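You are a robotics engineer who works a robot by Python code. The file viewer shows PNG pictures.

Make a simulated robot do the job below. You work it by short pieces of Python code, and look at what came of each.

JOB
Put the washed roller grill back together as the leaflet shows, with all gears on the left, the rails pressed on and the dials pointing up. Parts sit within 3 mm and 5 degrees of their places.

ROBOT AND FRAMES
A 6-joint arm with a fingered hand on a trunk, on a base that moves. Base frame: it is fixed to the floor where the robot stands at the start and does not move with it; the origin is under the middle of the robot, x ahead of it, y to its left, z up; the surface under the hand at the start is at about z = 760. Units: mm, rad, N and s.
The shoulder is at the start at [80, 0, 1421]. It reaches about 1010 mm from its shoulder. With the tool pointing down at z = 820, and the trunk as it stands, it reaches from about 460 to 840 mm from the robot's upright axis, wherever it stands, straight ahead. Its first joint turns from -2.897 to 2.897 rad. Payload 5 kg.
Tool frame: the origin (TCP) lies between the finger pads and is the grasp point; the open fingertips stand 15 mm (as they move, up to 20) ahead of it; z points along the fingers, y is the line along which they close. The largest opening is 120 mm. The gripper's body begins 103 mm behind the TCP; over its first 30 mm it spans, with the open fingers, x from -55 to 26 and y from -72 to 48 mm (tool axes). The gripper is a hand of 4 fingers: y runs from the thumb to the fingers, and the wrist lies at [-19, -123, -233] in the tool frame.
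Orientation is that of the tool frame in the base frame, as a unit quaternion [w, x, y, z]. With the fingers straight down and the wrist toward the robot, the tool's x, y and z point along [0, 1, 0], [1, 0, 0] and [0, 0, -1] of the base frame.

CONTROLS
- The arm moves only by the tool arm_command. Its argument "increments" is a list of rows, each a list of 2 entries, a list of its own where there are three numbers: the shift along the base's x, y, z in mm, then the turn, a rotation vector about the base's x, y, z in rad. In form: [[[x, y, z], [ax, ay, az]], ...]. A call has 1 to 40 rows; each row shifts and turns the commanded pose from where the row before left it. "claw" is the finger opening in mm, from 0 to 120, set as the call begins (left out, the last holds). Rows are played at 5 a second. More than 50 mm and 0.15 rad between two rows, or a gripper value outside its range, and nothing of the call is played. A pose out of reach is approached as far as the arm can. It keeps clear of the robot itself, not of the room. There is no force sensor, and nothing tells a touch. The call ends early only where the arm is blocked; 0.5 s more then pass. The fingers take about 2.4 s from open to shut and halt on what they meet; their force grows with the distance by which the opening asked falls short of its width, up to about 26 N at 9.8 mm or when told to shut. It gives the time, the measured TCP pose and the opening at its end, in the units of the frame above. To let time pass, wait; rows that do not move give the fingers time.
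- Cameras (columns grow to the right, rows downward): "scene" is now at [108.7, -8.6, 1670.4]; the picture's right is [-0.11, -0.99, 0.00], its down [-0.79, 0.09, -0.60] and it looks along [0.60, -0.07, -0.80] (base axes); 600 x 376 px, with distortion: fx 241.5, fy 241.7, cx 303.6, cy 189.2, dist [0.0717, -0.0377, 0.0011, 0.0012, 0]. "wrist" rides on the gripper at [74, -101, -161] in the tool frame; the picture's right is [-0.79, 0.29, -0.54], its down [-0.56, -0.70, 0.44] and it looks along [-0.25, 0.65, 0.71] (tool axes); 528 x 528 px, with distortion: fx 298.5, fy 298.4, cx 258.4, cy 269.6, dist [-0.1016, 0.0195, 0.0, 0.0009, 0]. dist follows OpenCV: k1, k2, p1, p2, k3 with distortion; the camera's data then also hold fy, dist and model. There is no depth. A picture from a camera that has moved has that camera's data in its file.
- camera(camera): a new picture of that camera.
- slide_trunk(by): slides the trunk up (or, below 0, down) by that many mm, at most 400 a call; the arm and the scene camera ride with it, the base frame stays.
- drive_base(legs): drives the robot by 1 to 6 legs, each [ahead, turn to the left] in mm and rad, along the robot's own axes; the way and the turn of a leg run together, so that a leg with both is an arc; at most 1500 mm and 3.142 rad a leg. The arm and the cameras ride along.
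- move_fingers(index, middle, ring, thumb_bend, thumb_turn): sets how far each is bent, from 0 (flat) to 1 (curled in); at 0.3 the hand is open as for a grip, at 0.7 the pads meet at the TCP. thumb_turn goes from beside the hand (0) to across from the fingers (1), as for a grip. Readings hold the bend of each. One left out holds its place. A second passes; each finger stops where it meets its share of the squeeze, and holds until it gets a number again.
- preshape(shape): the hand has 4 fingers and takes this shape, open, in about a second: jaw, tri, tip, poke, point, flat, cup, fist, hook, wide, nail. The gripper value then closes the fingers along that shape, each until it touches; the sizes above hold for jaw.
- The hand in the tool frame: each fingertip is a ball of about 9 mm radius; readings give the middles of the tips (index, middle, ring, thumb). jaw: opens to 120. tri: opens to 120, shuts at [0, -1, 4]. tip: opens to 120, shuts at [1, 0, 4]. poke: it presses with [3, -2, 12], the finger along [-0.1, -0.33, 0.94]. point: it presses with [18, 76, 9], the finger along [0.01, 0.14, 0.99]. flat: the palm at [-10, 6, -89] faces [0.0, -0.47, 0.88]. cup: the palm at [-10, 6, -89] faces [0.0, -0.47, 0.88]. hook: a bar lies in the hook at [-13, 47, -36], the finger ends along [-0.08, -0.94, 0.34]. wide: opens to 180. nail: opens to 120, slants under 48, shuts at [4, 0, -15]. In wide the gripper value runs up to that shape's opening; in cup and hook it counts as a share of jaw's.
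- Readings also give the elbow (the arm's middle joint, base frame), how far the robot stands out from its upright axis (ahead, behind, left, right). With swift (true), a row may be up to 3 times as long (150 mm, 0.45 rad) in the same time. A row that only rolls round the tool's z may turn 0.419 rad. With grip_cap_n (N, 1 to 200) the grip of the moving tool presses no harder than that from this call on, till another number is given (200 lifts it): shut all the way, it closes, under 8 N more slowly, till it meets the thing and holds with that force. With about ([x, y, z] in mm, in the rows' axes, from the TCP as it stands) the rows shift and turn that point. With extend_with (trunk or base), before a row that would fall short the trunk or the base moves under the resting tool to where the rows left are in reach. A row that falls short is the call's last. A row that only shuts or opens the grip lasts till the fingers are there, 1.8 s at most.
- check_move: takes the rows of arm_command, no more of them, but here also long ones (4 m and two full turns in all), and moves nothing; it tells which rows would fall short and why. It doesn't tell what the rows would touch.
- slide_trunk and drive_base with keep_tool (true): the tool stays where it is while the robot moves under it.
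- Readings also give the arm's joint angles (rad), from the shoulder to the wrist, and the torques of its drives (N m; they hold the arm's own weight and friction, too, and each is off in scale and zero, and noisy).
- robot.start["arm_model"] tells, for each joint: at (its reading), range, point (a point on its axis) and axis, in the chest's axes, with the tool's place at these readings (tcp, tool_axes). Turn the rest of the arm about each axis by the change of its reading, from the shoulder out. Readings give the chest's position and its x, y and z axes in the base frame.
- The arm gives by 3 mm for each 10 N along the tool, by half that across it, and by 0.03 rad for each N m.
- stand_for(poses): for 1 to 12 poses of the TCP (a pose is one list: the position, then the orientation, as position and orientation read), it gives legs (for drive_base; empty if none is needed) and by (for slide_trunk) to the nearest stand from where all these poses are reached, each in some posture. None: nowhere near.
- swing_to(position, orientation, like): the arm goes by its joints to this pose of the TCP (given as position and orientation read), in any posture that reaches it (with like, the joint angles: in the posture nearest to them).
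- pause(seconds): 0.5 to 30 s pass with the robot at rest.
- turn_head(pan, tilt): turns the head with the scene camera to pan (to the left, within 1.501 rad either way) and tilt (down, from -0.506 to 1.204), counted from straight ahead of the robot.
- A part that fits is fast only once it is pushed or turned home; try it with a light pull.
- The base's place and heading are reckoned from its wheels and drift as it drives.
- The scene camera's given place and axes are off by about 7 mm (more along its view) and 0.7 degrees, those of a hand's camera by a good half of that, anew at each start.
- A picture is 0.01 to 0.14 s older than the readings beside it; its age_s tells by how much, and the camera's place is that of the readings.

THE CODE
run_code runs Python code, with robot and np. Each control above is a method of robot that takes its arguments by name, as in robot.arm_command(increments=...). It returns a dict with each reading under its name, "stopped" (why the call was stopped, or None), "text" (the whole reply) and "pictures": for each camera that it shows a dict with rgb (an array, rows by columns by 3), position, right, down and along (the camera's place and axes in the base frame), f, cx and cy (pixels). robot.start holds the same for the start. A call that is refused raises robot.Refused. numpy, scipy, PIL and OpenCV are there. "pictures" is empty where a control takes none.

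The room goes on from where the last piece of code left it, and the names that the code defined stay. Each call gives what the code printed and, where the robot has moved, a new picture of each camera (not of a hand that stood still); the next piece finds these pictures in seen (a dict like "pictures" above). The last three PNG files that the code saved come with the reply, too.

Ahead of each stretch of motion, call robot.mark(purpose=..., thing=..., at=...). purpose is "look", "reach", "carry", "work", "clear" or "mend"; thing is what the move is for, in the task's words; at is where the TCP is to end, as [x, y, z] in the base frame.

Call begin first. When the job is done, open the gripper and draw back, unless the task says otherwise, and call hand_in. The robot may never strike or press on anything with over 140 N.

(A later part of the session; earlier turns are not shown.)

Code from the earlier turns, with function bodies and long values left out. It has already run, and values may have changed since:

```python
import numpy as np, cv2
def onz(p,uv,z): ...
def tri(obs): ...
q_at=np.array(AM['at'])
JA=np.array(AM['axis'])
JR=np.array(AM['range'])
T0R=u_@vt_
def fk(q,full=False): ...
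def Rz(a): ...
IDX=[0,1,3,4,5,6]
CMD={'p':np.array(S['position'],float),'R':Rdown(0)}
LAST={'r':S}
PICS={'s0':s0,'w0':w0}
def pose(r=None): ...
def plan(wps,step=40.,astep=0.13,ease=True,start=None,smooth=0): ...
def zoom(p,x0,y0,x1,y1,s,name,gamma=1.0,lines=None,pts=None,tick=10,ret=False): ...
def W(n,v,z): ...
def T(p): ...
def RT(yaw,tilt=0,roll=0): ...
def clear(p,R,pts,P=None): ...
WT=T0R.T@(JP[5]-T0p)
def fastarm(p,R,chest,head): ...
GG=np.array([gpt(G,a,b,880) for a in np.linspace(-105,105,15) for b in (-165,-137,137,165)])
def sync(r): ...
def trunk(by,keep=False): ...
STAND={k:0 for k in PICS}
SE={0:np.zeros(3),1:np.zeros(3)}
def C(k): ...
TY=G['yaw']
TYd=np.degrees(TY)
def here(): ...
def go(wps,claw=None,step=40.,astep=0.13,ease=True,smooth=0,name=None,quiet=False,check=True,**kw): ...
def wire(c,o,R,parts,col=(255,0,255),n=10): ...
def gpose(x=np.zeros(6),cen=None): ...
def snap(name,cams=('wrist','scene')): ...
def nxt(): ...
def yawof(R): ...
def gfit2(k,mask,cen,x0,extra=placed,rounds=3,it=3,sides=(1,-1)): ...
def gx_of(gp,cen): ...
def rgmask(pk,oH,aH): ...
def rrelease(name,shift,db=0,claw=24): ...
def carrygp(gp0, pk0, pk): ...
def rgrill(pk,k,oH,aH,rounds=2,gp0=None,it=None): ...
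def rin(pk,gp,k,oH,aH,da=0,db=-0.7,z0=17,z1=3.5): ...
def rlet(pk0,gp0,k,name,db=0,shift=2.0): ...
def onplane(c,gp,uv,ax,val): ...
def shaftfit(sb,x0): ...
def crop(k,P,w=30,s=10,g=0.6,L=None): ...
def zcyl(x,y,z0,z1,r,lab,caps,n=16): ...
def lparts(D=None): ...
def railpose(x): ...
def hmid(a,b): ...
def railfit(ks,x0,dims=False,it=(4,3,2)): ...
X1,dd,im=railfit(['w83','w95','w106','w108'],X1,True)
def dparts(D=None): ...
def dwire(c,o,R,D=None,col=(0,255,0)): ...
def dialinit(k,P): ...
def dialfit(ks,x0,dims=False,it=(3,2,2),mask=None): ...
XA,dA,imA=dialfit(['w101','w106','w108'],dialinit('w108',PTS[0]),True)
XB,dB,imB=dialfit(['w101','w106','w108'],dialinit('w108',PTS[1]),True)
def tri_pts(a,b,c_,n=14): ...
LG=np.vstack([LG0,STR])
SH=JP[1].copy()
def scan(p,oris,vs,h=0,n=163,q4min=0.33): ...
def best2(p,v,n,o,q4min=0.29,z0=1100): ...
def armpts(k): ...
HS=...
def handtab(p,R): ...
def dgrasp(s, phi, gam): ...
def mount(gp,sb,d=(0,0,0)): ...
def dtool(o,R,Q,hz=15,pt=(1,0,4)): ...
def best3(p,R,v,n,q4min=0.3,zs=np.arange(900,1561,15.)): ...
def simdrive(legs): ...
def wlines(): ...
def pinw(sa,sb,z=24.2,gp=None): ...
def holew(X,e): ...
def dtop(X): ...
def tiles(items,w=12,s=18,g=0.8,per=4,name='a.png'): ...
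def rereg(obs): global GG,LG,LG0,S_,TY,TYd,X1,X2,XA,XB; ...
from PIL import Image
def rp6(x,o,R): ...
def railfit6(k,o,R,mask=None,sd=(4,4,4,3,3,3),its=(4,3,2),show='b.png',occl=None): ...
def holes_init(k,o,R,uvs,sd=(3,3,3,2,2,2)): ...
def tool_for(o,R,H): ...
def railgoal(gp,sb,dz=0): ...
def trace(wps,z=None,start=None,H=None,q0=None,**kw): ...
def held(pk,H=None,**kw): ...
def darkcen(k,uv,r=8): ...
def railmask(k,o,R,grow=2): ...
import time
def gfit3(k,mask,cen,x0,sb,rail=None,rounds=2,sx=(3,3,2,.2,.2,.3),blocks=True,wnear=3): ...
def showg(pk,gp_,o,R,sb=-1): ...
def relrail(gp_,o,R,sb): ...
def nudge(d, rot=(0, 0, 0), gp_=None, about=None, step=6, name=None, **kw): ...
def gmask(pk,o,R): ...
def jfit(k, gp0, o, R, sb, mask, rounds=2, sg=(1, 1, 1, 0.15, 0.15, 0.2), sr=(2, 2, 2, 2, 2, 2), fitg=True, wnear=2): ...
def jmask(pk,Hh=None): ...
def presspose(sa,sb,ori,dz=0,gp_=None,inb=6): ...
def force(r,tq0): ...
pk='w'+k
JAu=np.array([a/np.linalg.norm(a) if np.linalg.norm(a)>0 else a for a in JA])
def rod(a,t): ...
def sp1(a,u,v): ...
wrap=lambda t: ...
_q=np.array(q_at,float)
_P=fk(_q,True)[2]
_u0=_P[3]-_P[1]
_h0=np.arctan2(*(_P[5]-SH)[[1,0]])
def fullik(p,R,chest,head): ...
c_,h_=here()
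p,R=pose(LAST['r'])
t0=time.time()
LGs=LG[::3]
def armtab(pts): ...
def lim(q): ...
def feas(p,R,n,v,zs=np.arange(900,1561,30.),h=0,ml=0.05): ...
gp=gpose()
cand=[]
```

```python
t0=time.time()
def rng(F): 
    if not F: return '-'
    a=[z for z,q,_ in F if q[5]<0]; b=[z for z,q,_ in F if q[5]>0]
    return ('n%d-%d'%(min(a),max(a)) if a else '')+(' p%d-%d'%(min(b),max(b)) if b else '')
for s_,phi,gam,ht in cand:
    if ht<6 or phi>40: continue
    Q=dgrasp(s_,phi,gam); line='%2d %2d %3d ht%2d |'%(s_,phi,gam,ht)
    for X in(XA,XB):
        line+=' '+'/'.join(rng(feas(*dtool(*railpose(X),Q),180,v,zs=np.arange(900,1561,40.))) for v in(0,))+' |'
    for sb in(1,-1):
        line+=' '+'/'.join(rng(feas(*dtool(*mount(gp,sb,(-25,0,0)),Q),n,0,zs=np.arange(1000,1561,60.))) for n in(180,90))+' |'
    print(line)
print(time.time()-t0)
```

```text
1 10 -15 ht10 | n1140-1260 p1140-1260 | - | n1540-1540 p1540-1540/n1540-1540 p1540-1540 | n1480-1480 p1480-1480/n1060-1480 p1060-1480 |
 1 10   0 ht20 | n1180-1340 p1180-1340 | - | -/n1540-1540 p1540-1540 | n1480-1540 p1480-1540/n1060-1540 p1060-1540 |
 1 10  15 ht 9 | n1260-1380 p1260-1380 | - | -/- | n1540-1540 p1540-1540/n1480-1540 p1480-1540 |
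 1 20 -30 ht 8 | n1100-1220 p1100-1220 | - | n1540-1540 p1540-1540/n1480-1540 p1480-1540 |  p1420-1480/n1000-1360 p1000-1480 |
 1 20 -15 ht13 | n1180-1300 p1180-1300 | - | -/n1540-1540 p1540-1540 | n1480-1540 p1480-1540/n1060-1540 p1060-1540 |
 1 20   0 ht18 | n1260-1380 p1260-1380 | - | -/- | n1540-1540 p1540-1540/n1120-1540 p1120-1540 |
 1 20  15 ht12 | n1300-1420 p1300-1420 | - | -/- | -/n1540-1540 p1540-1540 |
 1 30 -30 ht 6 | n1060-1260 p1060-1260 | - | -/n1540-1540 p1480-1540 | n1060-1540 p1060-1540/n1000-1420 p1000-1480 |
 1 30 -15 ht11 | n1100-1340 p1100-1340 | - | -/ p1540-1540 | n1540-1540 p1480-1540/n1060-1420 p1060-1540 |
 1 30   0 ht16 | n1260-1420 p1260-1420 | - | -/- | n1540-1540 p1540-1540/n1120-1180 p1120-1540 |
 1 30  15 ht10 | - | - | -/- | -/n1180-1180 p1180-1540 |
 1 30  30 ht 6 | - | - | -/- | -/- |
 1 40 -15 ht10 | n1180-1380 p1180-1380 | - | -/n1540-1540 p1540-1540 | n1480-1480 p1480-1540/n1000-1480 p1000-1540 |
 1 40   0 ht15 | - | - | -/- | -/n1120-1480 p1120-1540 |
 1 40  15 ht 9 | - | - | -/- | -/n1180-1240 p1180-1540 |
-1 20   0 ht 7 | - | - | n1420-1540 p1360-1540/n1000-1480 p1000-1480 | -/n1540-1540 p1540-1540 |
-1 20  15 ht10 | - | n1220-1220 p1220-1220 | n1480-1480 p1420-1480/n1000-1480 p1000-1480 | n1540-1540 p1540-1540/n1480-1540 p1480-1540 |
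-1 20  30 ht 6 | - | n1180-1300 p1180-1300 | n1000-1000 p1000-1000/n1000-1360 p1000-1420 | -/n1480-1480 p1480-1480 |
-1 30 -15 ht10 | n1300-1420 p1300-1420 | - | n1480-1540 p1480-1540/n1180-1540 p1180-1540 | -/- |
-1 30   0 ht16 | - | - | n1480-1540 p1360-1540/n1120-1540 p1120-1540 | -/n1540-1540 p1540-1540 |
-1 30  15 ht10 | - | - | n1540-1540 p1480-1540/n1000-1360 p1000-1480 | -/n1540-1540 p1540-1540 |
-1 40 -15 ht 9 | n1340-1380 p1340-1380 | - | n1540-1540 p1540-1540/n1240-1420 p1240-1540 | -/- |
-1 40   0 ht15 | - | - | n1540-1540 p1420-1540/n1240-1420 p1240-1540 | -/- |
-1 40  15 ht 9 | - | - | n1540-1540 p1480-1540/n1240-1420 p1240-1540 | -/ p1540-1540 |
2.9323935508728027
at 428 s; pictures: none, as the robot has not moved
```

```python
def bestz(p,R,n,v,h=0,zs=np.arange(1000,1561,10.),br=None):
    best=(-9,None,None,None)
    for z in zs:
        for q,pts in fullik(p,R,W(n,v,z),TY+np.radians(h)):
            if br is not None and np.sign(q[5])!=br: continue
            l=lim(q)
            if l<0 or l/0.15<best[0]: continue
            cl=min(clear(p,R,pts,LGs).min(),clear(p,R,pts,GG)[:4].min(),armtab(pts)); sc=min(l/0.15,cl/40)
            if sc>best[0]: best=(sc,z,q,cl)
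    return best
fm=lambda b:'%4.1f@%s'%(b[0],int(b[1]) if b[1] else '----')
o1_,R1r=railpose(X1); print(T(o1_),X1[2]-TYd)
t0=time.time()
for n,v,h in [(185,-30,0),(185,20,0),(185,70,0),(185,120,0),(150,20,0),(150,70,0)]:
    line='n%d v%d h%d rail'%(n,v,h)
    for ro in(0,5,10,15): 
        R=RT(180,0,ro); line+=' '+fm(bestz(o1_-[0,0,3],R,n,v,h,br=-1))
    line+=' | wall '+fm(bestz(railgoal(gp,1)[0]+[0,0,10],RT(-90,0,8),n,v,h,br=-1))
    line+=' | A '+fm(bestz(*dtool(*railpose(XA),dgrasp(1,12,0)),n,v,h,br=-1))+' '+fm(bestz(*dtool(*mount(gp,-1,(-25,0,0)),dgrasp(1,12,0)),n,v,h))
    for g_ in((-1,20,15),(-1,20,25),(-1,17,20)):
        line+=' | B '+fm(bestz(*dtool(*railpose(XB),dgrasp(*g_)),n,v,h,br=-1))+' '+fm(bestz(*dtool(*mount(gp,1,(-25,0,0)),dgrasp(*g_)),n,v,h))
    print(line)
print(time.time()-t0)
```

```text
[ 743.38 -325.25  765.6 ] 90.16874879938457
n185 v-30 h0 rail  0.1@1350  0.4@1360  0.5@1360  0.7@1360 | wall  1.3@1560 | A  2.2@1330  1.3@1560 | B  1.0@1240  1.2@1490 | B  1.6@1280  0.6@1470 | B  1.7@1290  0.8@1470
n185 v20 h0 rail  0.2@1300  0.5@1310  0.8@1330  1.0@1330 | wall  1.3@1560 | A  2.2@1320  1.8@1560 | B  1.1@1220  1.4@1510 | B  1.9@1270  0.8@1490 | B  1.7@1280  1.1@1490
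n185 v70 h0 rail  0.3@1240  0.5@1260  0.9@1280  1.0@1290 | wall  1.5@1560 | A  2.2@1300  1.8@1540 | B  1.1@1190  1.4@1510 | B  1.9@1240  1.1@1500 | B  1.9@1250  1.3@1500
n185 v120 h0 rail -9.0@----  0.1@1180  0.5@1210  0.7@1230 | wall  1.8@1560 | A  2.2@1280  1.7@1530 | B  1.1@1140  1.4@1530 | B  1.9@1210  1.3@1500 | B  1.9@1210  1.3@1500
n150 v20 h0 rail -9.0@----  0.1@1240  0.5@1260  0.6@1270 | wall  1.7@1560 | A  2.1@1250  1.8@1550 | B  0.2@1040  1.4@1470 | B  1.3@1170  1.3@1480 | B  1.2@1180  1.3@1480
n150 v70 h0 rail -9.0@---- -9.0@----  0.3@1200  0.5@1220 | wall  1.8@1560 | A  2.1@1230  1.8@1510 | B -9.0@----  1.4@1480 | B  1.3@1130  1.3@1460 | B  1.2@1140  1.3@1460
5.0977349281311035
at 428 s; pictures: none, as the robot has not moved
```

```python
last=None
for k_ in PICS:
    if k_[0]=='s' and 'rd' in PICS[k_]:
        c=C(k_); p=T(c['position']).round(0)
        if last is None or np.linalg.norm(p[:2]-last[:2])>25: print(k_,STAND.get(k_),p,PICS[k_]['rd'].get('head pan, tilt'),PICS[k_]['rd'].get('robot x, y, heading')); last=p
print(SE)
print([k_ for k_ in PICS][:20])
```

```text
s1 0 [ 106.   15. 1670.] [-0.11, 0.925] [3.9, -3.3, -0.001]
s3 1 [ 265. -325. 1804.] [-0.11, 0.925] [74.7, -345.8, -0.23]
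s8 2 [ 270.  -34. 1803.] [-0.11, 0.925] [157.3, -65.1, -0.248]
s22 3 [ 102.  -35. 1799.] [-0.11, 0.925] [0.2, -22.1, -0.249]
s33 4 [ 257.  400. 1732.] [-0.11, 0.925] [251.6, 361.3, -0.276]
s145 5 [ 298. -427. 1656.] [-0.11, 0.925] [82.3, -453.8, -0.197]
{0: array([-0.83,  1.66,  0.  ]), 1: array([-4.3 , -0.83,  0.02]), 2: array([-4.02,  2.46,  0.01]), 3: array([-5.1 ,  3.43,  0.01]), 4: array([-4.64,  7.64,  0.  ]), 5: array([0., 0., 0.])}
['s0', 'w0', 'w1', 's1', 'w2', 's2', 'w3', 's3', 'w4', 's4', 'w5', 's5', 'w6', 'w7', 'w8', 's8', 'w9', 's9', 'w10', 's10']
at 428 s; pictures: none, as the robot has not moved
```

```python
def outl(n,v,z): return [W(n+a,v+b,z) for a,b in((296,200),(296,-200),(150,-338),(-296,-338),(-296,338),(150,338),(296,200))]
ims=[]
for k_ in('s0','s22'):
    c=C(k_); L=[([W(483,v,z) for v in(-290,55,400)],col) for z,col in((0,(255,0,255)),(300,(0,255,0)))]+[([W(470,v,758) for v in(-700,55,700)],(255,255,0))]
    ims.append(zoom(c,0,150,600,376,2.4,'',0.55,lines=L,ret=True))
Image.fromarray(np.vstack(ims)).save('a.png')
c=C('w163' if 'w163' in PICS else pk); print([k_ for k_ in PICS][-14:])
c=C('w162'); L=[([W(483,v,z) for v in(-500,-290,-100,55)],col) for z,col in((0,(255,0,255)),(300,(0,255,0)))]
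zoom(c,0,250,528,528,2.4,'b.png',0.5)
```

```text
['w162', 's162', 'w163', 's163', 'w164', 's164', 'w165', 's165', 'w166', 's166', 'w167', 's167', 'w168', 's168']
at 428 s; pictures: a.png, b.png
```

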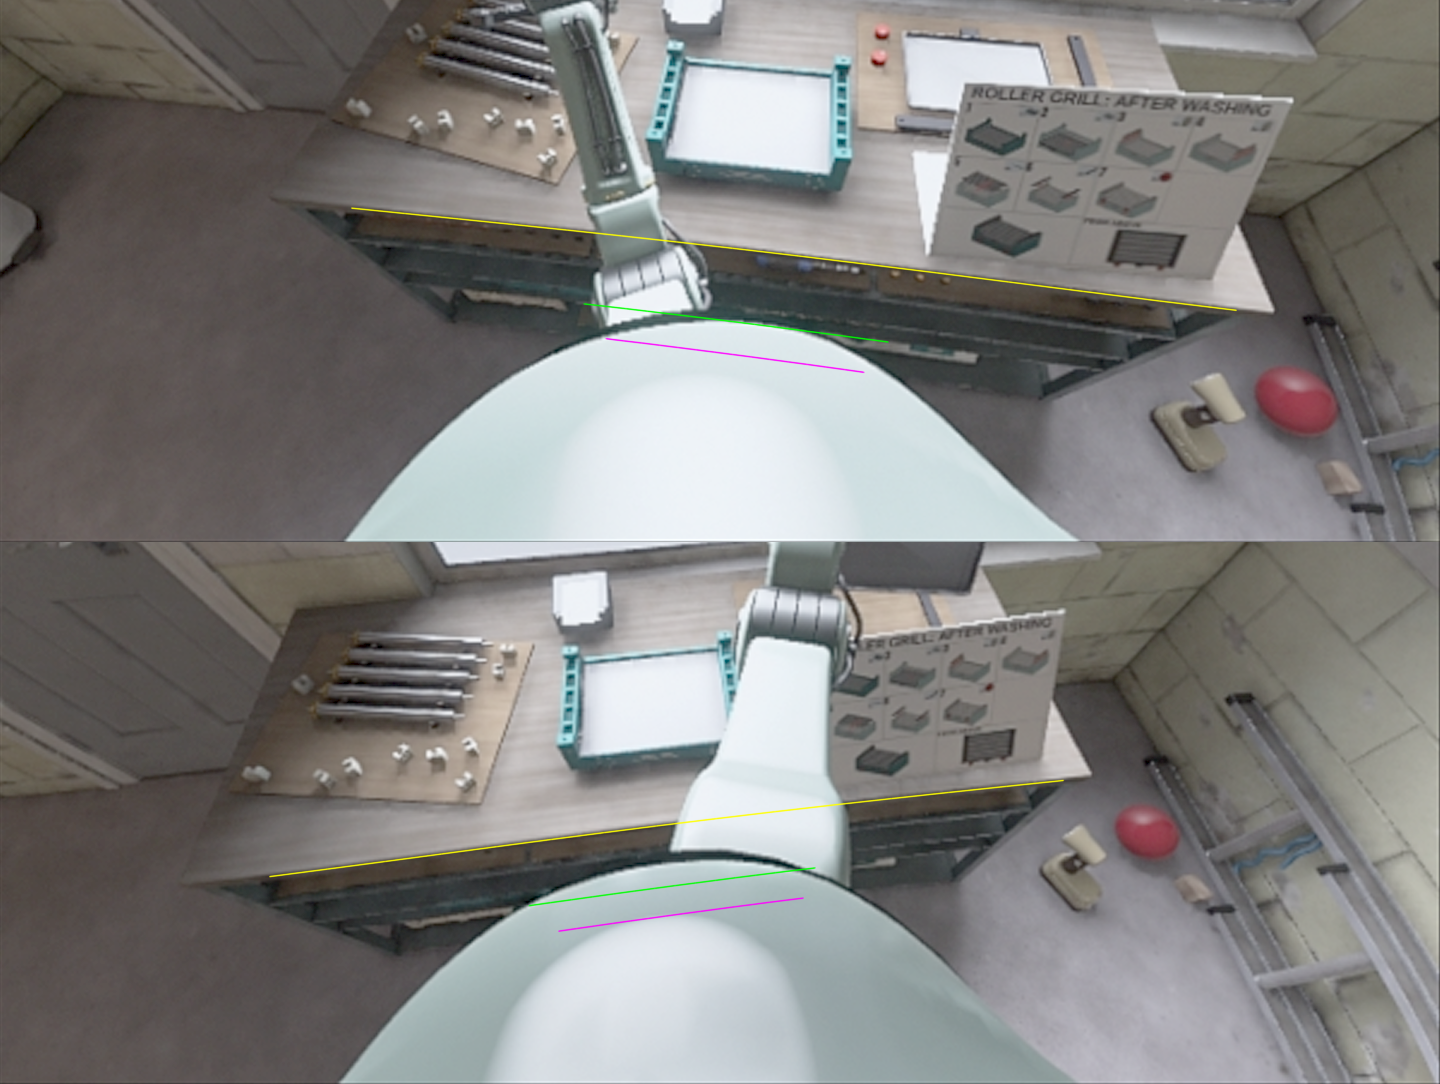

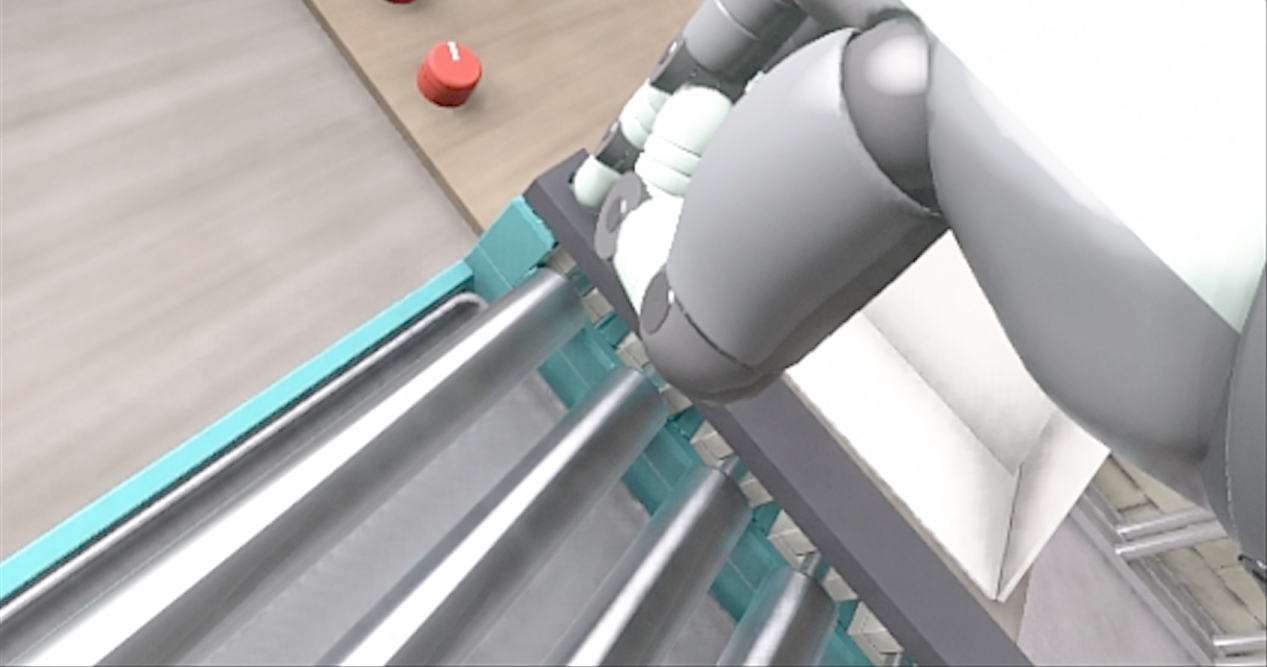

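```python
print(T(onz(C('s0'),np.array([(1040/2.4,150+400/2.4),(455/2.4,150+321/2.4)]),0)))
print(T(onz(C('s22'),np.array([(955/2.4,150+(883-542)/2.4),(397/2.4,150+(953-542)/2.4)]),0)))
print(T(tri([C('s0'),C('s22')],[(1040/2.4,150+400/2.4),(955/2.4,150+(883-542)/2.4)])) if False else '')
for legs in ([[-190,0],[200,1.527],[235,0],[190,-1.571],[60,0]],[[-150,0],[130,1.527],[330,0],[100,-1.571],[0,0]],[[-260,0],[330,1.2],[110,0],[300,-1.244]]):
    print(legs); simdrive(legs)
print(T(LAST['r']['chest position']),LAST['r']['robot x, y, heading'])
```

```text
[[ 476.27 -726.61    0.  ]
 [ 483.02  819.79    0.  ]]
[[ 473.78 -733.72    0.  ]
 [ 485.81  826.39    0.  ]]

[[-190, 0], [200, 1.527], [235, 0], [190, -1.571], [60, 0]]
[  -3. -429.] 2.4
[ 123. -299.] 89.9
[123. -64.] 89.9
[245.  57.] -0.1
[305.  57.] -0.1
[[-150, 0], [130, 1.527], [330, 0], [100, -1.571], [0, 0]]
[  37. -428.] 2.4
[ 119. -343.] 89.9
[120. -13.] 89.9
[183.  51.] -0.1
[183.  51.] -0.1
[[-260, 0], [330, 1.2], [110, 0], [300, -1.244]]
[ -72. -432.] 2.4
[ 176. -246.] 71.2
[ 212. -142.] 71.2
[440.  21.] -0.1
[ 188.37 -419.53 1551.1 ] [82.2, -453.8, -0.197]
at 428 s; pictures: none, as the robot has not moved
```

```python
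wps=[(CMD['p']+[0,0,45],CMD['R']),(W(735,-150,1000),RT(-90,0,22)),(W(810,-270,1085),RT(-95,0,42))]
q=trace(wps,smooth=2)
for legs in ([[-95,0],[-80,1.527],[480,0],[80,-1.571]],): simdrive(legs)
```

```text
[ 675. -112.  903.] 0.0 102.0 61.0  [-0.8   0.53  0.91 -0.45 -1.89  2.39]
[ 685. -118.  930.] 0.0 95.0 87.0  [-0.79  0.5   1.04 -0.49 -1.96  2.35]
[ 701. -129.  957.] 0.0 87.0 111.0  [-0.79  0.44  1.19 -0.59 -1.97  2.34]
[ 721. -144.  983.] 0.0 80.0 132.0  [-0.78  0.4   1.31 -0.69 -1.96  2.32]
[ 741. -164. 1006.] 0.0 75.0 152.0  [-0.76  0.36  1.4  -0.77 -1.93  2.31]
[ 759. -188. 1027.] 0.0 73.0 172.0  [-0.73  0.33  1.47 -0.82 -1.91  2.29]
[ 775. -214. 1046.] 0.0 75.0 193.0  [-0.69  0.31  1.54 -0.88 -1.87  2.28]
[ 790. -238. 1063.] 0.0 83.0 212.0  [-0.65  0.28  1.59 -0.92 -1.83  2.28]
[ 802. -257. 1076.] 0.0 92.0 227.0  [-0.62  0.27  1.63 -0.95 -1.79  2.29]
[ 810. -270. 1085.] 0.0 101.0 239.0  [-0.59  0.26  1.65 -0.96 -1.77  2.27]
[  92. -425.] 2.4
[  42. -478.] 89.9
[43.  2.] 89.9
[94. 53.] -0.1
at 428 s; pictures: none, as the robot has not moved
```

```python
robot.mark(purpose='clear',thing='rail 1',at=W(810,-270,1085).round(0).tolist())
k=nxt(); r=go(wps,smooth=2,name=k); print(k,r['stands out'])
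```

```text
t 430.7 pos [ 720.7 -455.1 1085.2] err [-2.36 -1.02  0.2 ] aerr deg [0.01 0.32 0.18] w 35.4 stop None
  q [-0.595, 0.257, 0.0, 1.66, -0.963, -1.772, 2.265] tq [0.98, 18.07, 0.16, 7.72, -1.79, 0.57, 0.18] chest [83.8, -452.5, 1551.1] elbow [292.5, -414.9, 1168.2]
169 [635.0, 296.0, 338.0, 338.0]
at 431 s; pictures: scene, wrist
```

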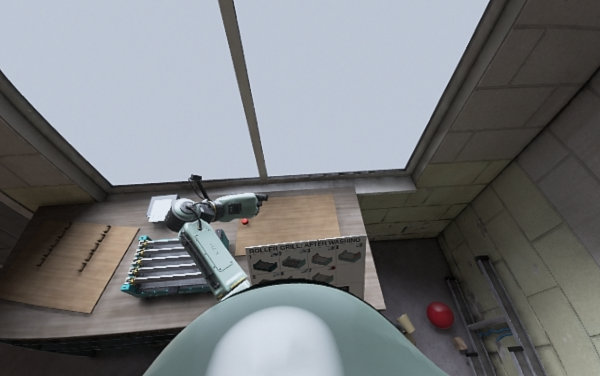

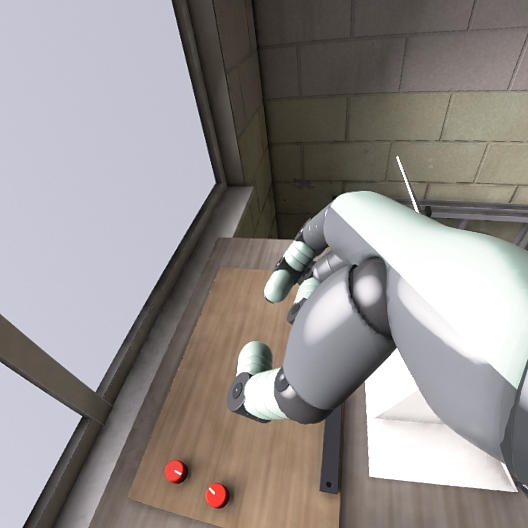

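```python
robot.mark(purpose='reach',thing='rail 2',at=railpose(X1)[0].round(0).tolist())
r=robot.drive_base(legs=[[-95,0],[-80,1.527],[480,0],[80,-1.571]]); LAST['r']=r
print(r['stopped'],r['robot x, y, heading'],T(r['chest position']),np.degrees(here()[1]-TY))
CUR=6; SE[6]=np.zeros(3); sync(r); k=nxt(); snap(k); print(k)
```

```text
None [117.6, 33.0, -0.205] [ 104.23   59.26 1550.8 ] 1.8048953884669985
443.6 stop None pos [ 754.    22.2 1085.9] [ 727.31  200.06 1085.9 ] base [117.6, 33.0, -0.205] chest [115.3, 32.9, 1550.8] q [-0.593, 0.26, 0.0, 1.656, -0.96, -1.777, 2.278]
170
at 444 s; pictures: scene, wrist
```

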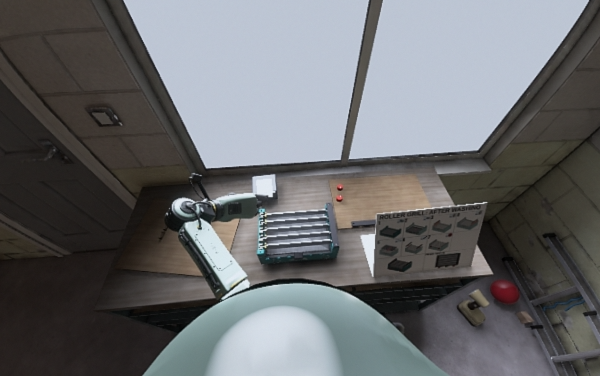

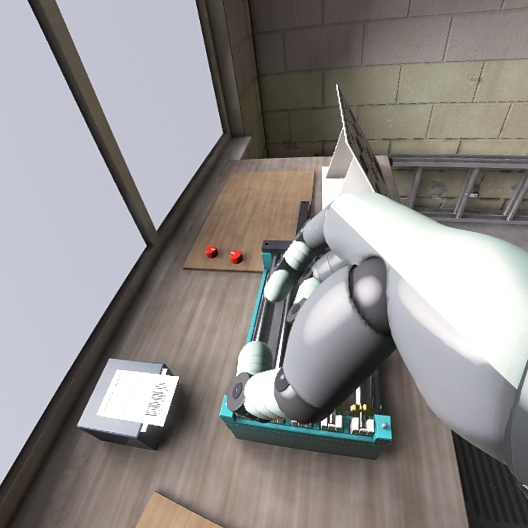

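```python
gp=gpose()
items=[('w170',pinw(-1,1,24.2,gp)),('w170',pinw(1,1,24.2,gp)),('w170',pinw(1,-1,27,gp)),('w170',dtop(XA)),('w170',dtop(XB)),('s170',dtop(XA)),('s170',dtop(XB)),('s170',pinw(-1,1,24.2,gp))]
px=tiles(items,w=16,s=12)
```

```text
at 444 s; pictures: a.png
```

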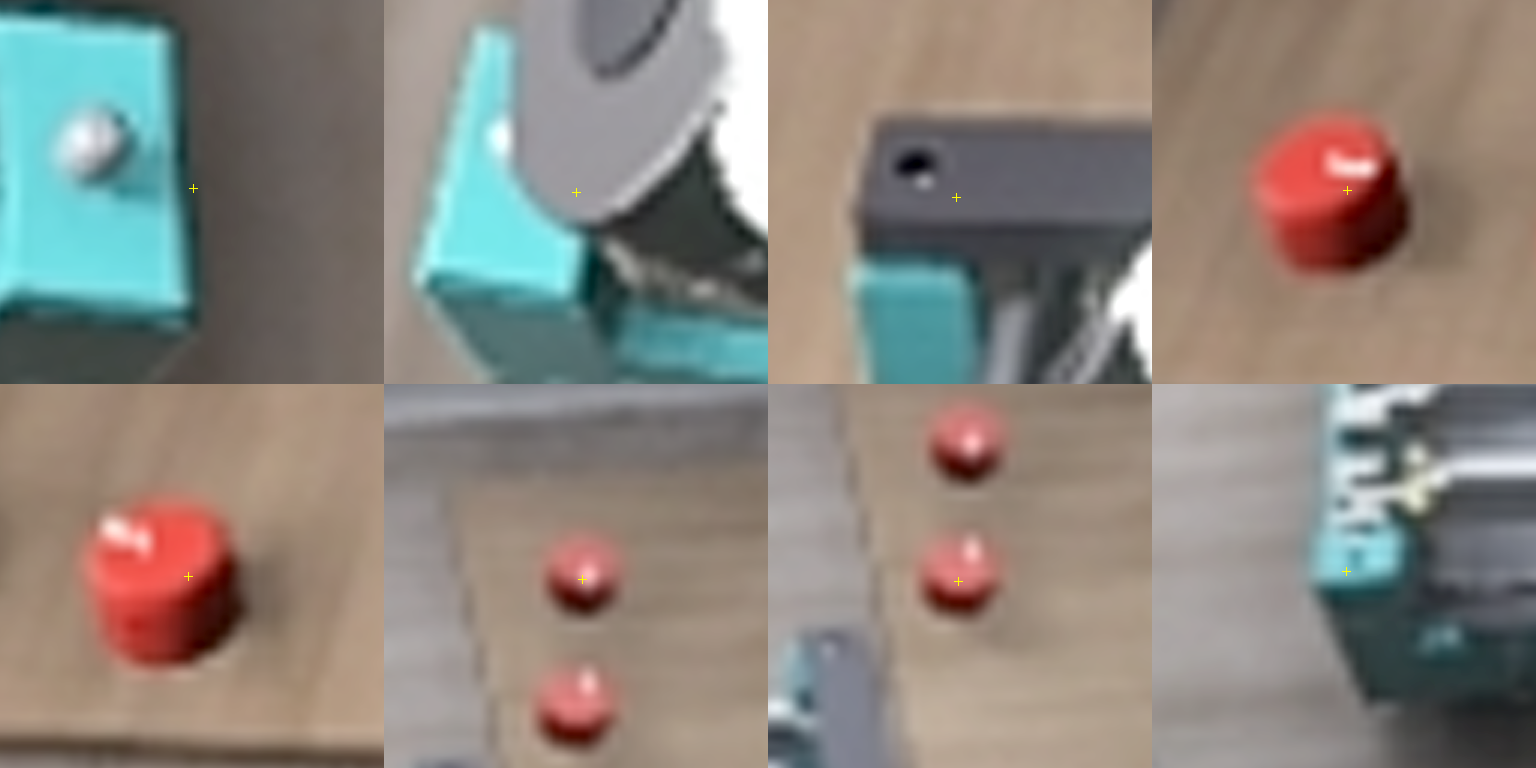

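```python
uv=[(97,143),None,(915,165),(1325,168),(158,545),(583,568),(960,568),(1357,558)]
obs=[(items[i][0],items[i][1],px(i,*uv[i]),0.5 if items[i][0][0]=='w' else 0.8) for i in range(8) if uv[i]]
rereg(obs)
gp=gpose(); o1_,R1r=railpose(X1)
ch=T(LAST['r']['chest position']); hd=np.degrees(here()[1]-TY)
for n in(160,170,180,188):
    v=ch[1]+(n-ch[0])*np.tan(np.radians(hd)); line='n%d v%d rail'%(n,v)
    for ro in(4,7,10,13): line+=' '+fm(bestz(o1_-[0,0,3],RT(180,0,ro),n,v,hd,br=-1))
    for g_ in((-1,20,20),):
        line+=' | B '+fm(bestz(*dtool(*railpose(XB),dgrasp(*g_)),n,v,hd,br=-1))+' '+fm(bestz(*dtool(*mount(gp,1,(-25,0,0)),dgrasp(*g_)),n,v,hd))
    print(line)
```

```text
t [ 7.4 -2.2] -0.32 res [-0.3 -1.   0.4  1.8  0.2  0.4  0.7  2.   1.  -0.2  0.8 -0.1  0.1 -1.4]
grill [700.6  42.1 862.3] chest [ 103.9   59.8 1550.8] 2.1 [[751.1, -325.6, 765.6], [896.0, -587.8, 766.0], [968.0, -203.5, 765.7], [897.9, -187.4, 765.8]]
n160 v61 rail -9.0@----  0.2@1200  0.3@1210  0.4@1220 | B  0.8@1090  1.2@1450
n170 v62 rail  0.2@1210  0.2@1220  0.3@1240  0.5@1250 | B  1.1@1140  1.2@1460
n180 v62 rail  0.2@1230  0.4@1250  0.6@1260  0.7@1270 | B  1.3@1180  1.2@1480
n188 v62 rail  0.4@1250  0.5@1260  0.6@1270  0.8@1280 | B  1.5@1210  1.2@1490
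at 444 s; pictures: none, as the robot has not moved
```

```python
r=robot.drive_base(legs=[[82,0]]); LAST['r']=r
print(r['stopped'],r['robot x, y, heading'],T(r['chest position']),np.degrees(here()[1]-TY))
CUR=7; SE[7]=np.zeros(3); sync(r); k=nxt(); snap(k); print(k)
gp=gpose(); w_='w'+k; s_='s'+k
items=[(w_,pinw(-1,1,24.2,gp)),(w_,pinw(1,1,24.2,gp)),(w_,pinw(1,-1,27,gp)),(w_,dtop(XA)),(w_,dtop(XB)),(s_,dtop(XA)),(s_,dtop(XB)),(s_,holew(X1,1))]
px=tiles(items,w=16,s=12)
```

```text
None [198.1, 13.6, -0.205] [ 184.83   61.81 1551.8 ] 2.2870484517385417
445.3 stop None pos [ 832.8    7.4 1086.6] [ 806.21  208.9  1086.6 ] base [198.1, 13.6, -0.205] chest [194.3, 15.2, 1551.8] q [-0.593, 0.26, 0.0, 1.656, -0.96, -1.777, 2.278]
171
at 445 s; pictures: scene, wrist, a.png
```

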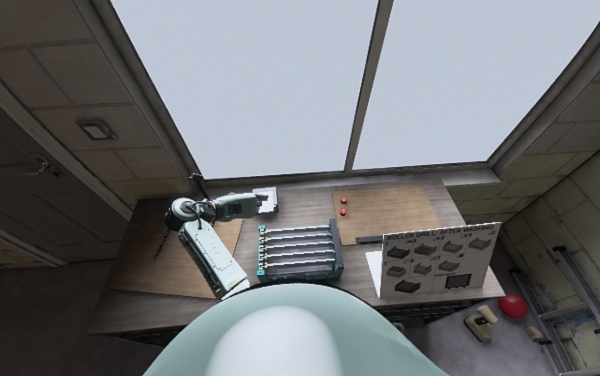

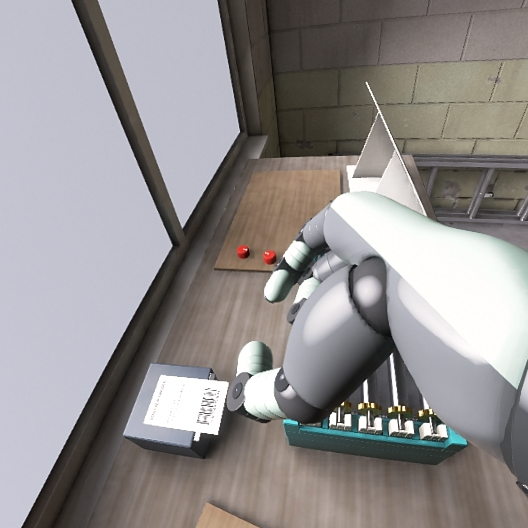

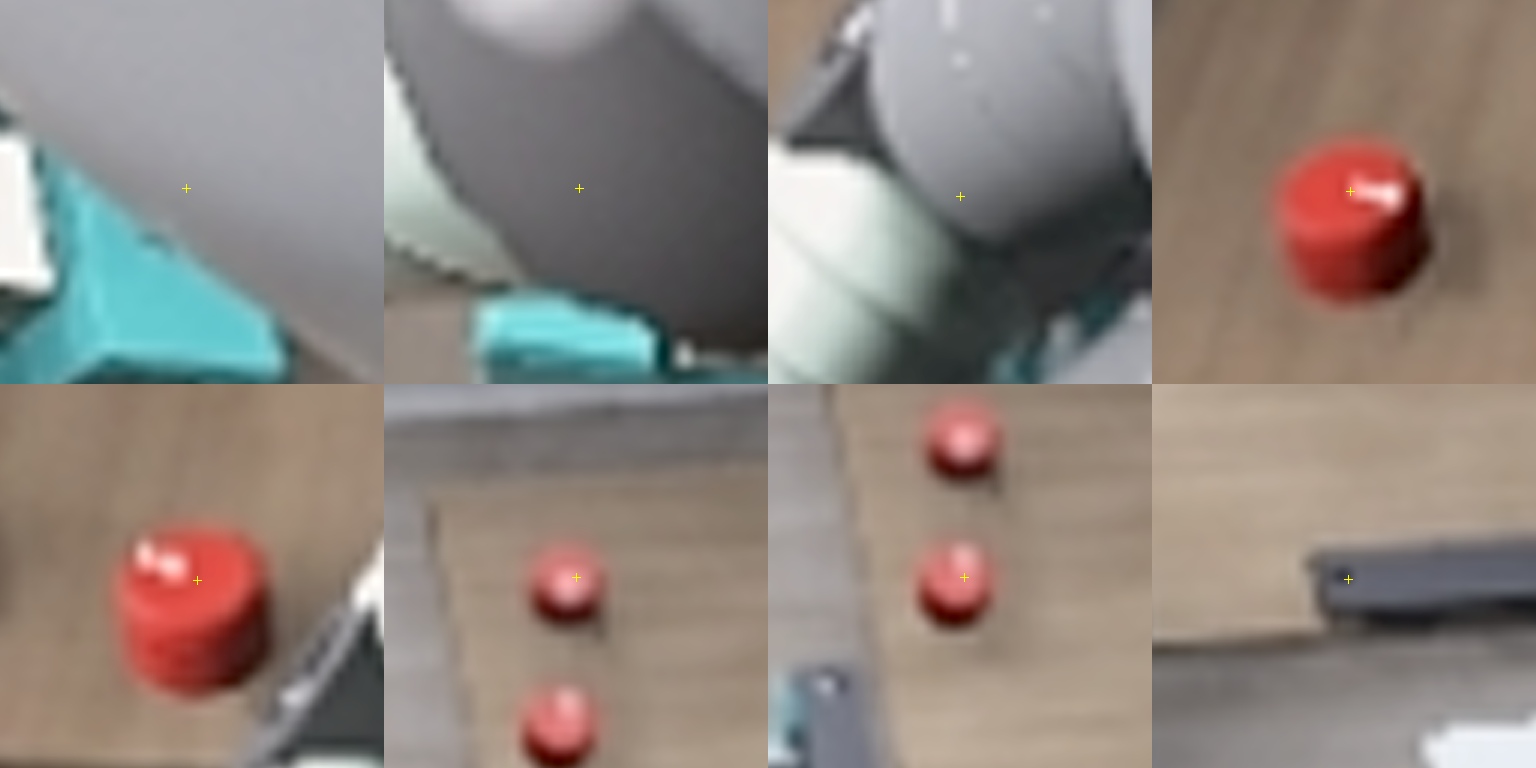

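```python
PT=T(LG); edge=LG[(PT[:,1]>PT[:,1].max()-12)|(PT[:,2]>1015)]
a=zoom(C('s171'),350,205,520,315,6,'',0.8,pts=edge,ret=True); b=zoom(C('w171'),330,70,440,230,4.125,'',0.8,pts=edge,ret=True)
Image.fromarray(np.hstack([a,b])).save('a.png')
c_,h_=here(); o1_,R1r=railpose(X1); print(X1[2]-TYd)
for ro in(5,8,11):
  for z in(1240,1255,1270,1285,1300):
    c2=c_.copy(); c2[2]=z; line='%d %d'%(ro,z)
    for dz in(-3,30,80):
        p=o1_+[0,0,dz]; R=RT(180,0,ro); S=[x for x in fullik(p,R,c2,h_) if x[0][5]<0]
        line+=' | '+('%s %s'%(S[0][0][IDX].round(2),clear(p,R,S[0][1]).round(0)[:4]) if S else '-')
    print(line)
```

```text
90.16874879938457
5 1240 | [ 0.56  1.02  0.46 -0.41 -2.    2.58] [ 93.  31.  35. 143.] | [ 0.56  0.99  0.62 -0.44 -2.12  2.51] [ 95.  31.  34. 134.] | [ 0.56  0.99  0.77 -0.48 -2.25  2.44] [ 95.  30.  34. 126.]
5 1255 | [ 0.56  1.08  0.3  -0.39 -1.9   2.62] [ 98.  30.  34. 143.] | [ 0.56  1.    0.56 -0.42 -2.07  2.54] [ 98.  30.  34. 134.] | [ 0.56  0.99  0.73 -0.47 -2.22  2.46] [ 99.  31.  36. 126.]
5 1270 | - | [ 0.56  1.02  0.48 -0.41 -2.01  2.57] [103.  32.  36. 134.] | [ 0.56  0.99  0.69 -0.45 -2.18  2.48] [103.  34.  39. 126.]
5 1285 | - | [ 0.56  1.06  0.35 -0.4  -1.93  2.61] [112.  39.  42. 134.] | [ 0.56  0.99  0.64 -0.44 -2.14  2.51] [109.  38.  43. 126.]
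5 1300 | - | - | [ 0.56  1.    0.58 -0.43 -2.09  2.53] [116.  44.  48. 126.]
8 1240 | [ 0.55  0.98  0.55 -0.45 -2.02  2.59] [ 99.  41.  44. 145.] | [ 0.55  0.96  0.68 -0.48 -2.13  2.53] [101.  40.  42. 135.] | [ 0.55  0.97  0.82 -0.52 -2.25  2.44] [100.  37.  41. 127.]
8 1255 | [ 0.55  1.    0.45 -0.43 -1.96  2.62] [101.  38.  41. 145.] | [ 0.55  0.96  0.63 -0.46 -2.08  2.55] [103.  39.  41. 135.] | [ 0.55  0.96  0.78 -0.51 -2.22  2.47] [104.  38.  42. 127.]
8 1270 | - | [ 0.55  0.98  0.56 -0.45 -2.03  2.58] [106.  39.  41. 135.] | [ 0.55  0.96  0.75 -0.5  -2.18  2.49] [107.  40.  44. 127.]
8 1285 | - | [ 0.55  1.    0.47 -0.44 -1.97  2.61] [111.  41.  43. 135.] | [ 0.55  0.96  0.7  -0.48 -2.14  2.52] [112.  43.  47. 127.]
8 1300 | - | [ 0.55  1.05  0.32 -0.42 -1.88  2.66] [122.  49.  51. 135.] | [ 0.55  0.96  0.65 -0.47 -2.1   2.54] [117.  47.  50. 127.]
11 1240 | [ 0.53  0.94  0.61 -0.49 -2.03  2.6 ] [105.  51.  54. 147.] | [ 0.53  0.93  0.73 -0.52 -2.13  2.54] [106.  49.  51. 136.] | [ 0.53  0.94  0.86 -0.57 -2.24  2.46] [105.  45.  48. 127.]
11 1255 | [ 0.53  0.96  0.53 -0.47 -1.98  2.63] [107.  48.  50. 147.] | [ 0.53  0.93  0.68 -0.5  -2.09  2.57] [109.  48.  49. 136.] | [ 0.53  0.93  0.83 -0.55 -2.21  2.48] [109.  46.  49. 127.]
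11 1270 | [ 0.53  0.99  0.42 -0.46 -1.9   2.67] [109.  46.  48. 147.] | [ 0.53  0.94  0.62 -0.49 -2.04  2.6 ] [111.  47.  48. 136.] | [ 0.53  0.93  0.79 -0.54 -2.18  2.51] [112.  47.  50. 127.]
11 1285 | - | [ 0.53  0.96  0.55 -0.48 -1.99  2.63] [115.  47.  49. 136.] | [ 0.53  0.93  0.75 -0.52 -2.14  2.53] [116.  49.  52. 127.]
11 1300 | - | [ 0.53  0.98  0.45 -0.46 -1.92  2.66] [120.  50.  52. 136.] | [ 0.53  0.93  0.7  -0.51 -2.1   2.56] [121.  52.  54. 127.]
at 445 s; pictures: a.png
```

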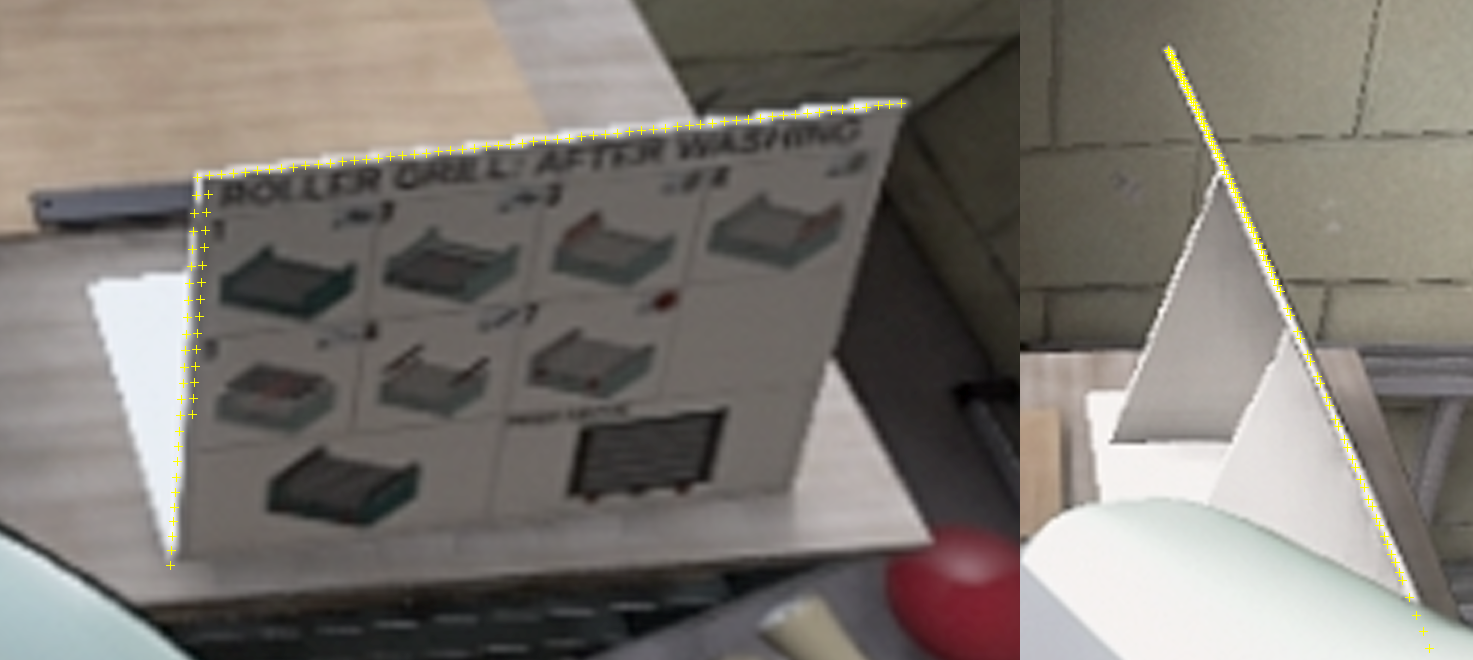

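```python
HSn=HS.copy(); HSn[:4,2]-=19; HSn[11:15,2]-=19; HSn[:3,1]+=3; HSn[11:14,1]-=3
def handleaf(p,R,H=HSn): P=p+H[:,:3]@R.T; return (np.linalg.norm(P[:,None]-LG[None],axis=2).min(1)-H[:,3]).min()
Rp=RT(X1[2]-TYd+90,0.5,8)
pg=o1_+[0,0,12.5]-Rp@[3.3,1.2,-15.6]; print(T(pg))
zt=1256; up=c_[2]-zt
for dz in(0,20,50,100,150,200,250,up):
    c2=c_.copy(); c2[2]=zt+dz; p=pg+[0,0,dz]; q,pts=[x for x in fullik(p,Rp,c2,h_) if x[0][5]<0][0]; print(round(dz),q[IDX].round(2),clear(p,Rp,pts).round(0),'hand',round(handleaf(p,Rp)),'grill',clear(p,Rp,pts,GG).min().round(0))
ptop=pg+[0,0,up]
wps=[(W(835,-30,1085),RT(-120,0,30)),(W(800,-230,1075),RT(-155,0,17)),(ptop,Rp)]
q=trace(wps,smooth=3,step=45)
print([round(handleaf(p,R)) for p,R in plan(wps,smooth=3,step=45)[1]])
```

```text
[ 752.2  -324.51  762.18]
0 [ 0.54  1.03  0.38 -0.43 -1.93  2.64] [101.  39.  43. 147.  61. 167.] hand 20 grill 95.0
20 [ 0.54  1.03  0.38 -0.43 -1.93  2.64] [109.  42.  45. 142.  66. 165.] hand 25 grill 114.0
50 [ 0.54  1.03  0.38 -0.43 -1.93  2.64] [125.  53.  55. 133.  74. 157.] hand 33 grill 125.0
100 [ 0.54  1.03  0.38 -0.43 -1.93  2.64] [157.  84.  86. 129.  82. 154.] hand 47 grill 137.0
150 [ 0.54  1.03  0.38 -0.43 -1.93  2.64] [196. 125. 125. 139.  64. 164.] hand 46 grill 161.0
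200 [ 0.54  1.03  0.38 -0.43 -1.93  2.64] [238. 169. 169. 160.  66. 186.] hand 43 grill 192.0
250 [ 0.54  1.03  0.38 -0.43 -1.93  2.64] [282. 216. 215. 190.  87. 216.] hand 44 grill 229.0
296 [ 0.54  1.03  0.38 -0.43 -1.93  2.64] [324. 259. 258. 222. 118. 249.] hand 74 grill 266.0
[ 810.  177. 1086.] 0.0 424.0 212.0  [-0.53  0.25  1.68 -0.95 -1.78  2.24]
[ 814.  141. 1086.] 0.0 397.0 215.0  [-0.46  0.27  1.67 -0.93 -1.81  2.22]
[ 819.  100. 1086.] 0.0 366.0 221.0  [-0.38  0.29  1.66 -0.91 -1.84  2.19]
[ 824.   58. 1086.] 0.0 335.0 233.0  [-0.29  0.31  1.64 -0.89 -1.86  2.16]
[ 828.   16. 1085.] 0.0 305.0 248.0  [-0.2   0.34  1.61 -0.87 -1.87  2.14]
[ 829.  -25. 1084.] 0.0 276.0 244.0  [-0.12  0.38  1.57 -0.86 -1.89  2.12]
[ 827.  -65. 1083.] 0.0 249.0 233.0  [-0.04  0.42  1.51 -0.83 -1.93  2.14]
[ 822. -104. 1081.] 0.0 223.0 227.0  [ 0.04  0.47  1.44 -0.81 -1.97  2.16]
[ 815. -142. 1079.] 0.0 199.0 225.0  [ 0.12  0.53  1.36 -0.78 -2.    2.19]
[ 808. -179. 1077.] 6.9 178.0 225.0  [ 0.2   0.59  1.25 -0.74 -2.01  2.24]
[ 800. -213. 1075.] 12.1 161.0 228.0  [ 0.27  0.66  1.1  -0.7  -2.01  2.3 ]
[ 790. -244. 1071.] 13.7 147.0 234.0  [ 0.35  0.75  0.94 -0.64 -2.01  2.38]
[ 779. -271. 1067.] 11.3 136.0 242.0  [ 0.41  0.84  0.78 -0.58 -2.01  2.46]
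[ 768. -293. 1064.] 4.9 130.0 251.0  [ 0.47  0.91  0.64 -0.51 -2.01  2.54]
[ 759. -311. 1060.] 0.0 124.0 260.0  [ 0.51  0.97  0.52 -0.46 -1.99  2.6 ]
[ 752. -325. 1058.] 0.0 118.0 266.0  [ 0.54  1.03  0.38 -0.43 -1.93  2.64]
[401, 373, 339, 306, 274, 244, 214, 186, 160, 140, 124, 112, 99, 88, 80, 74]
at 445 s; pictures: none, as the robot has not moved
```

```python
def fkw(q,c_=None,h_=None):
    if c_ is None: c_,h_=here()
    p,R=fk(q); return Rz(h_)@p+c_,Rz(h_)@R
def nearq(p,R,q0,c_=None,h_=None):
    if c_ is None: c_,h_=here()
    S=fullik(p,R,c_,h_); return min((x[0] for x in S),key=lambda q:np.abs(q-q0).sum())
def jpath(targets,n=8,start=None,q0=None,c_=None):
    # waypoints along straight joint lines through the targets (poses or joint vectors)
    h_=here()[1]; c_=here()[0] if c_ is None else c_
    p0,R0=start or (CMD['p'],CMD['R']); q=nearq(p0,R0,np.array(LAST['r']['joint angles']) if q0 is None else q0,c_,h_); out=[]
    for t in targets:
        q1=np.array(t,float) if not isinstance(t,tuple) else nearq(*t,q,c_,h_)
        out+=[fkw(q+(q1-q)*f_,c_,h_) for f_ in np.linspace(0,1,n+1)[1:]]
        if isinstance(t,tuple): out[-1]=t
        q=q1
    return out
wps=jpath([(ptop,Rp)])
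q=trace(wps,step=45)
print([round(handleaf(p,R)) for p,R in plan(wps,step=45)[1]])
```

```text
[ 819.  190. 1079.] 0.0 437.0 205.0  [-0.54  0.29  1.6  -0.94 -1.78  2.29]
[ 842.  155. 1066.] 0.0 414.0 196.0  [-0.45  0.36  1.5  -0.9  -1.79  2.32]
[ 858.  115. 1057.] 0.0 387.0 192.0  [-0.37  0.41  1.41 -0.86 -1.81  2.35]
[ 871.   75. 1048.] 0.0 360.0 194.0  [-0.28  0.47  1.31 -0.82 -1.82  2.37]
[ 880.   32. 1041.] 0.0 332.0 205.0  [-0.19  0.53  1.21 -0.78 -1.83  2.4 ]
[ 883.  -11. 1037.] 0.0 303.0 213.0  [-0.11  0.59  1.12 -0.74 -1.84  2.43]
[ 883.  -54. 1033.] 0.0 275.0 197.0  [-0.03  0.65  1.02 -0.7  -1.85  2.46]
[ 876.  -97. 1033.] 0.0 245.0 187.0  [ 0.06  0.7   0.94 -0.66 -1.87  2.48]
[ 866. -140. 1033.] 0.0 217.0 185.0  [ 0.14  0.76  0.84 -0.62 -1.88  2.51]
[ 851. -181. 1035.] 0.0 190.0 188.0  [ 0.22  0.81  0.76 -0.58 -1.89  2.53]
[ 832. -220. 1039.] 0.0 166.0 198.0  [ 0.3   0.86  0.67 -0.55 -1.9   2.56]
[ 809. -257. 1043.] 0.0 146.0 216.0  [ 0.38  0.92  0.58 -0.51 -1.91  2.58]
[ 782. -291. 1050.] 0.0 131.0 239.0  [ 0.46  0.96  0.51 -0.47 -1.93  2.6 ]
[ 761. -315. 1056.] 0.0 121.0 258.0  [ 0.52  1.01  0.43 -0.44 -1.94  2.62]
[ 752. -325. 1058.] 0.0 118.0 266.0  [ 0.54  1.03  0.38 -0.43 -1.93  2.64]
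[414, 391, 363, 334, 305, 274, 245, 213, 184, 155, 130, 110, 89, 77, 74]
at 445 s; pictures: none, as the robot has not moved
```

```python
robot.mark(purpose='reach',thing='rail 2',at=pg.round(0).tolist())
r=go(wps,step=45,claw=36)
k=nxt(); snap(k); print(k)
r=trunk(-(r['position'][2]-pg[2]-45))
k=nxt(); snap(k); pk='w'+k; c=C(pk); print(k,r['fingertips'])
zoom(c,0,0,528,528,2,'a.png',0.8,lines=wire(c,*railpose(X1),lparts()))
```

```text
t 448.8 pos [ 652.7 -498.3 1053.6] err [ 1.5  -1.26 -4.38] aerr deg [ 0.09 -0.03 -0.29] w 35.4 stop None
  q [0.548, 1.061, 0.0, 0.312, -0.424, -1.892, 2.655] tq [0.48, 28.81, -0.31, 7.12, -0.99, -1.02, 0.18] chest [196.4, 15.2, 1550.8] elbow [547.7, -260.1, 1387.5]
172
t 451.9 pos [ 652.6 -498.5  808.4] err [ 1.4  -1.46 -2.88] aerr deg [ 0.02  0.07 -0.13] w 35.4 stop None
  q [0.546, 1.054, 0.0, 0.333, -0.428, -1.902, 2.649] tq [0.84, 30.58, -0.22, 7.04, -1.0, -0.94, 0.21] chest [196.3, 14.9, 1304.1] elbow [548.0, -258.1, 1135.7]
173 [[2.6, 27.1, -14.8], [-10.7, -4.2, -55.2], [-33.0, -8.1, -66.0], [3.2, -28.5, -16.2]]
at 452 s; pictures: scene, wrist, a.png
```

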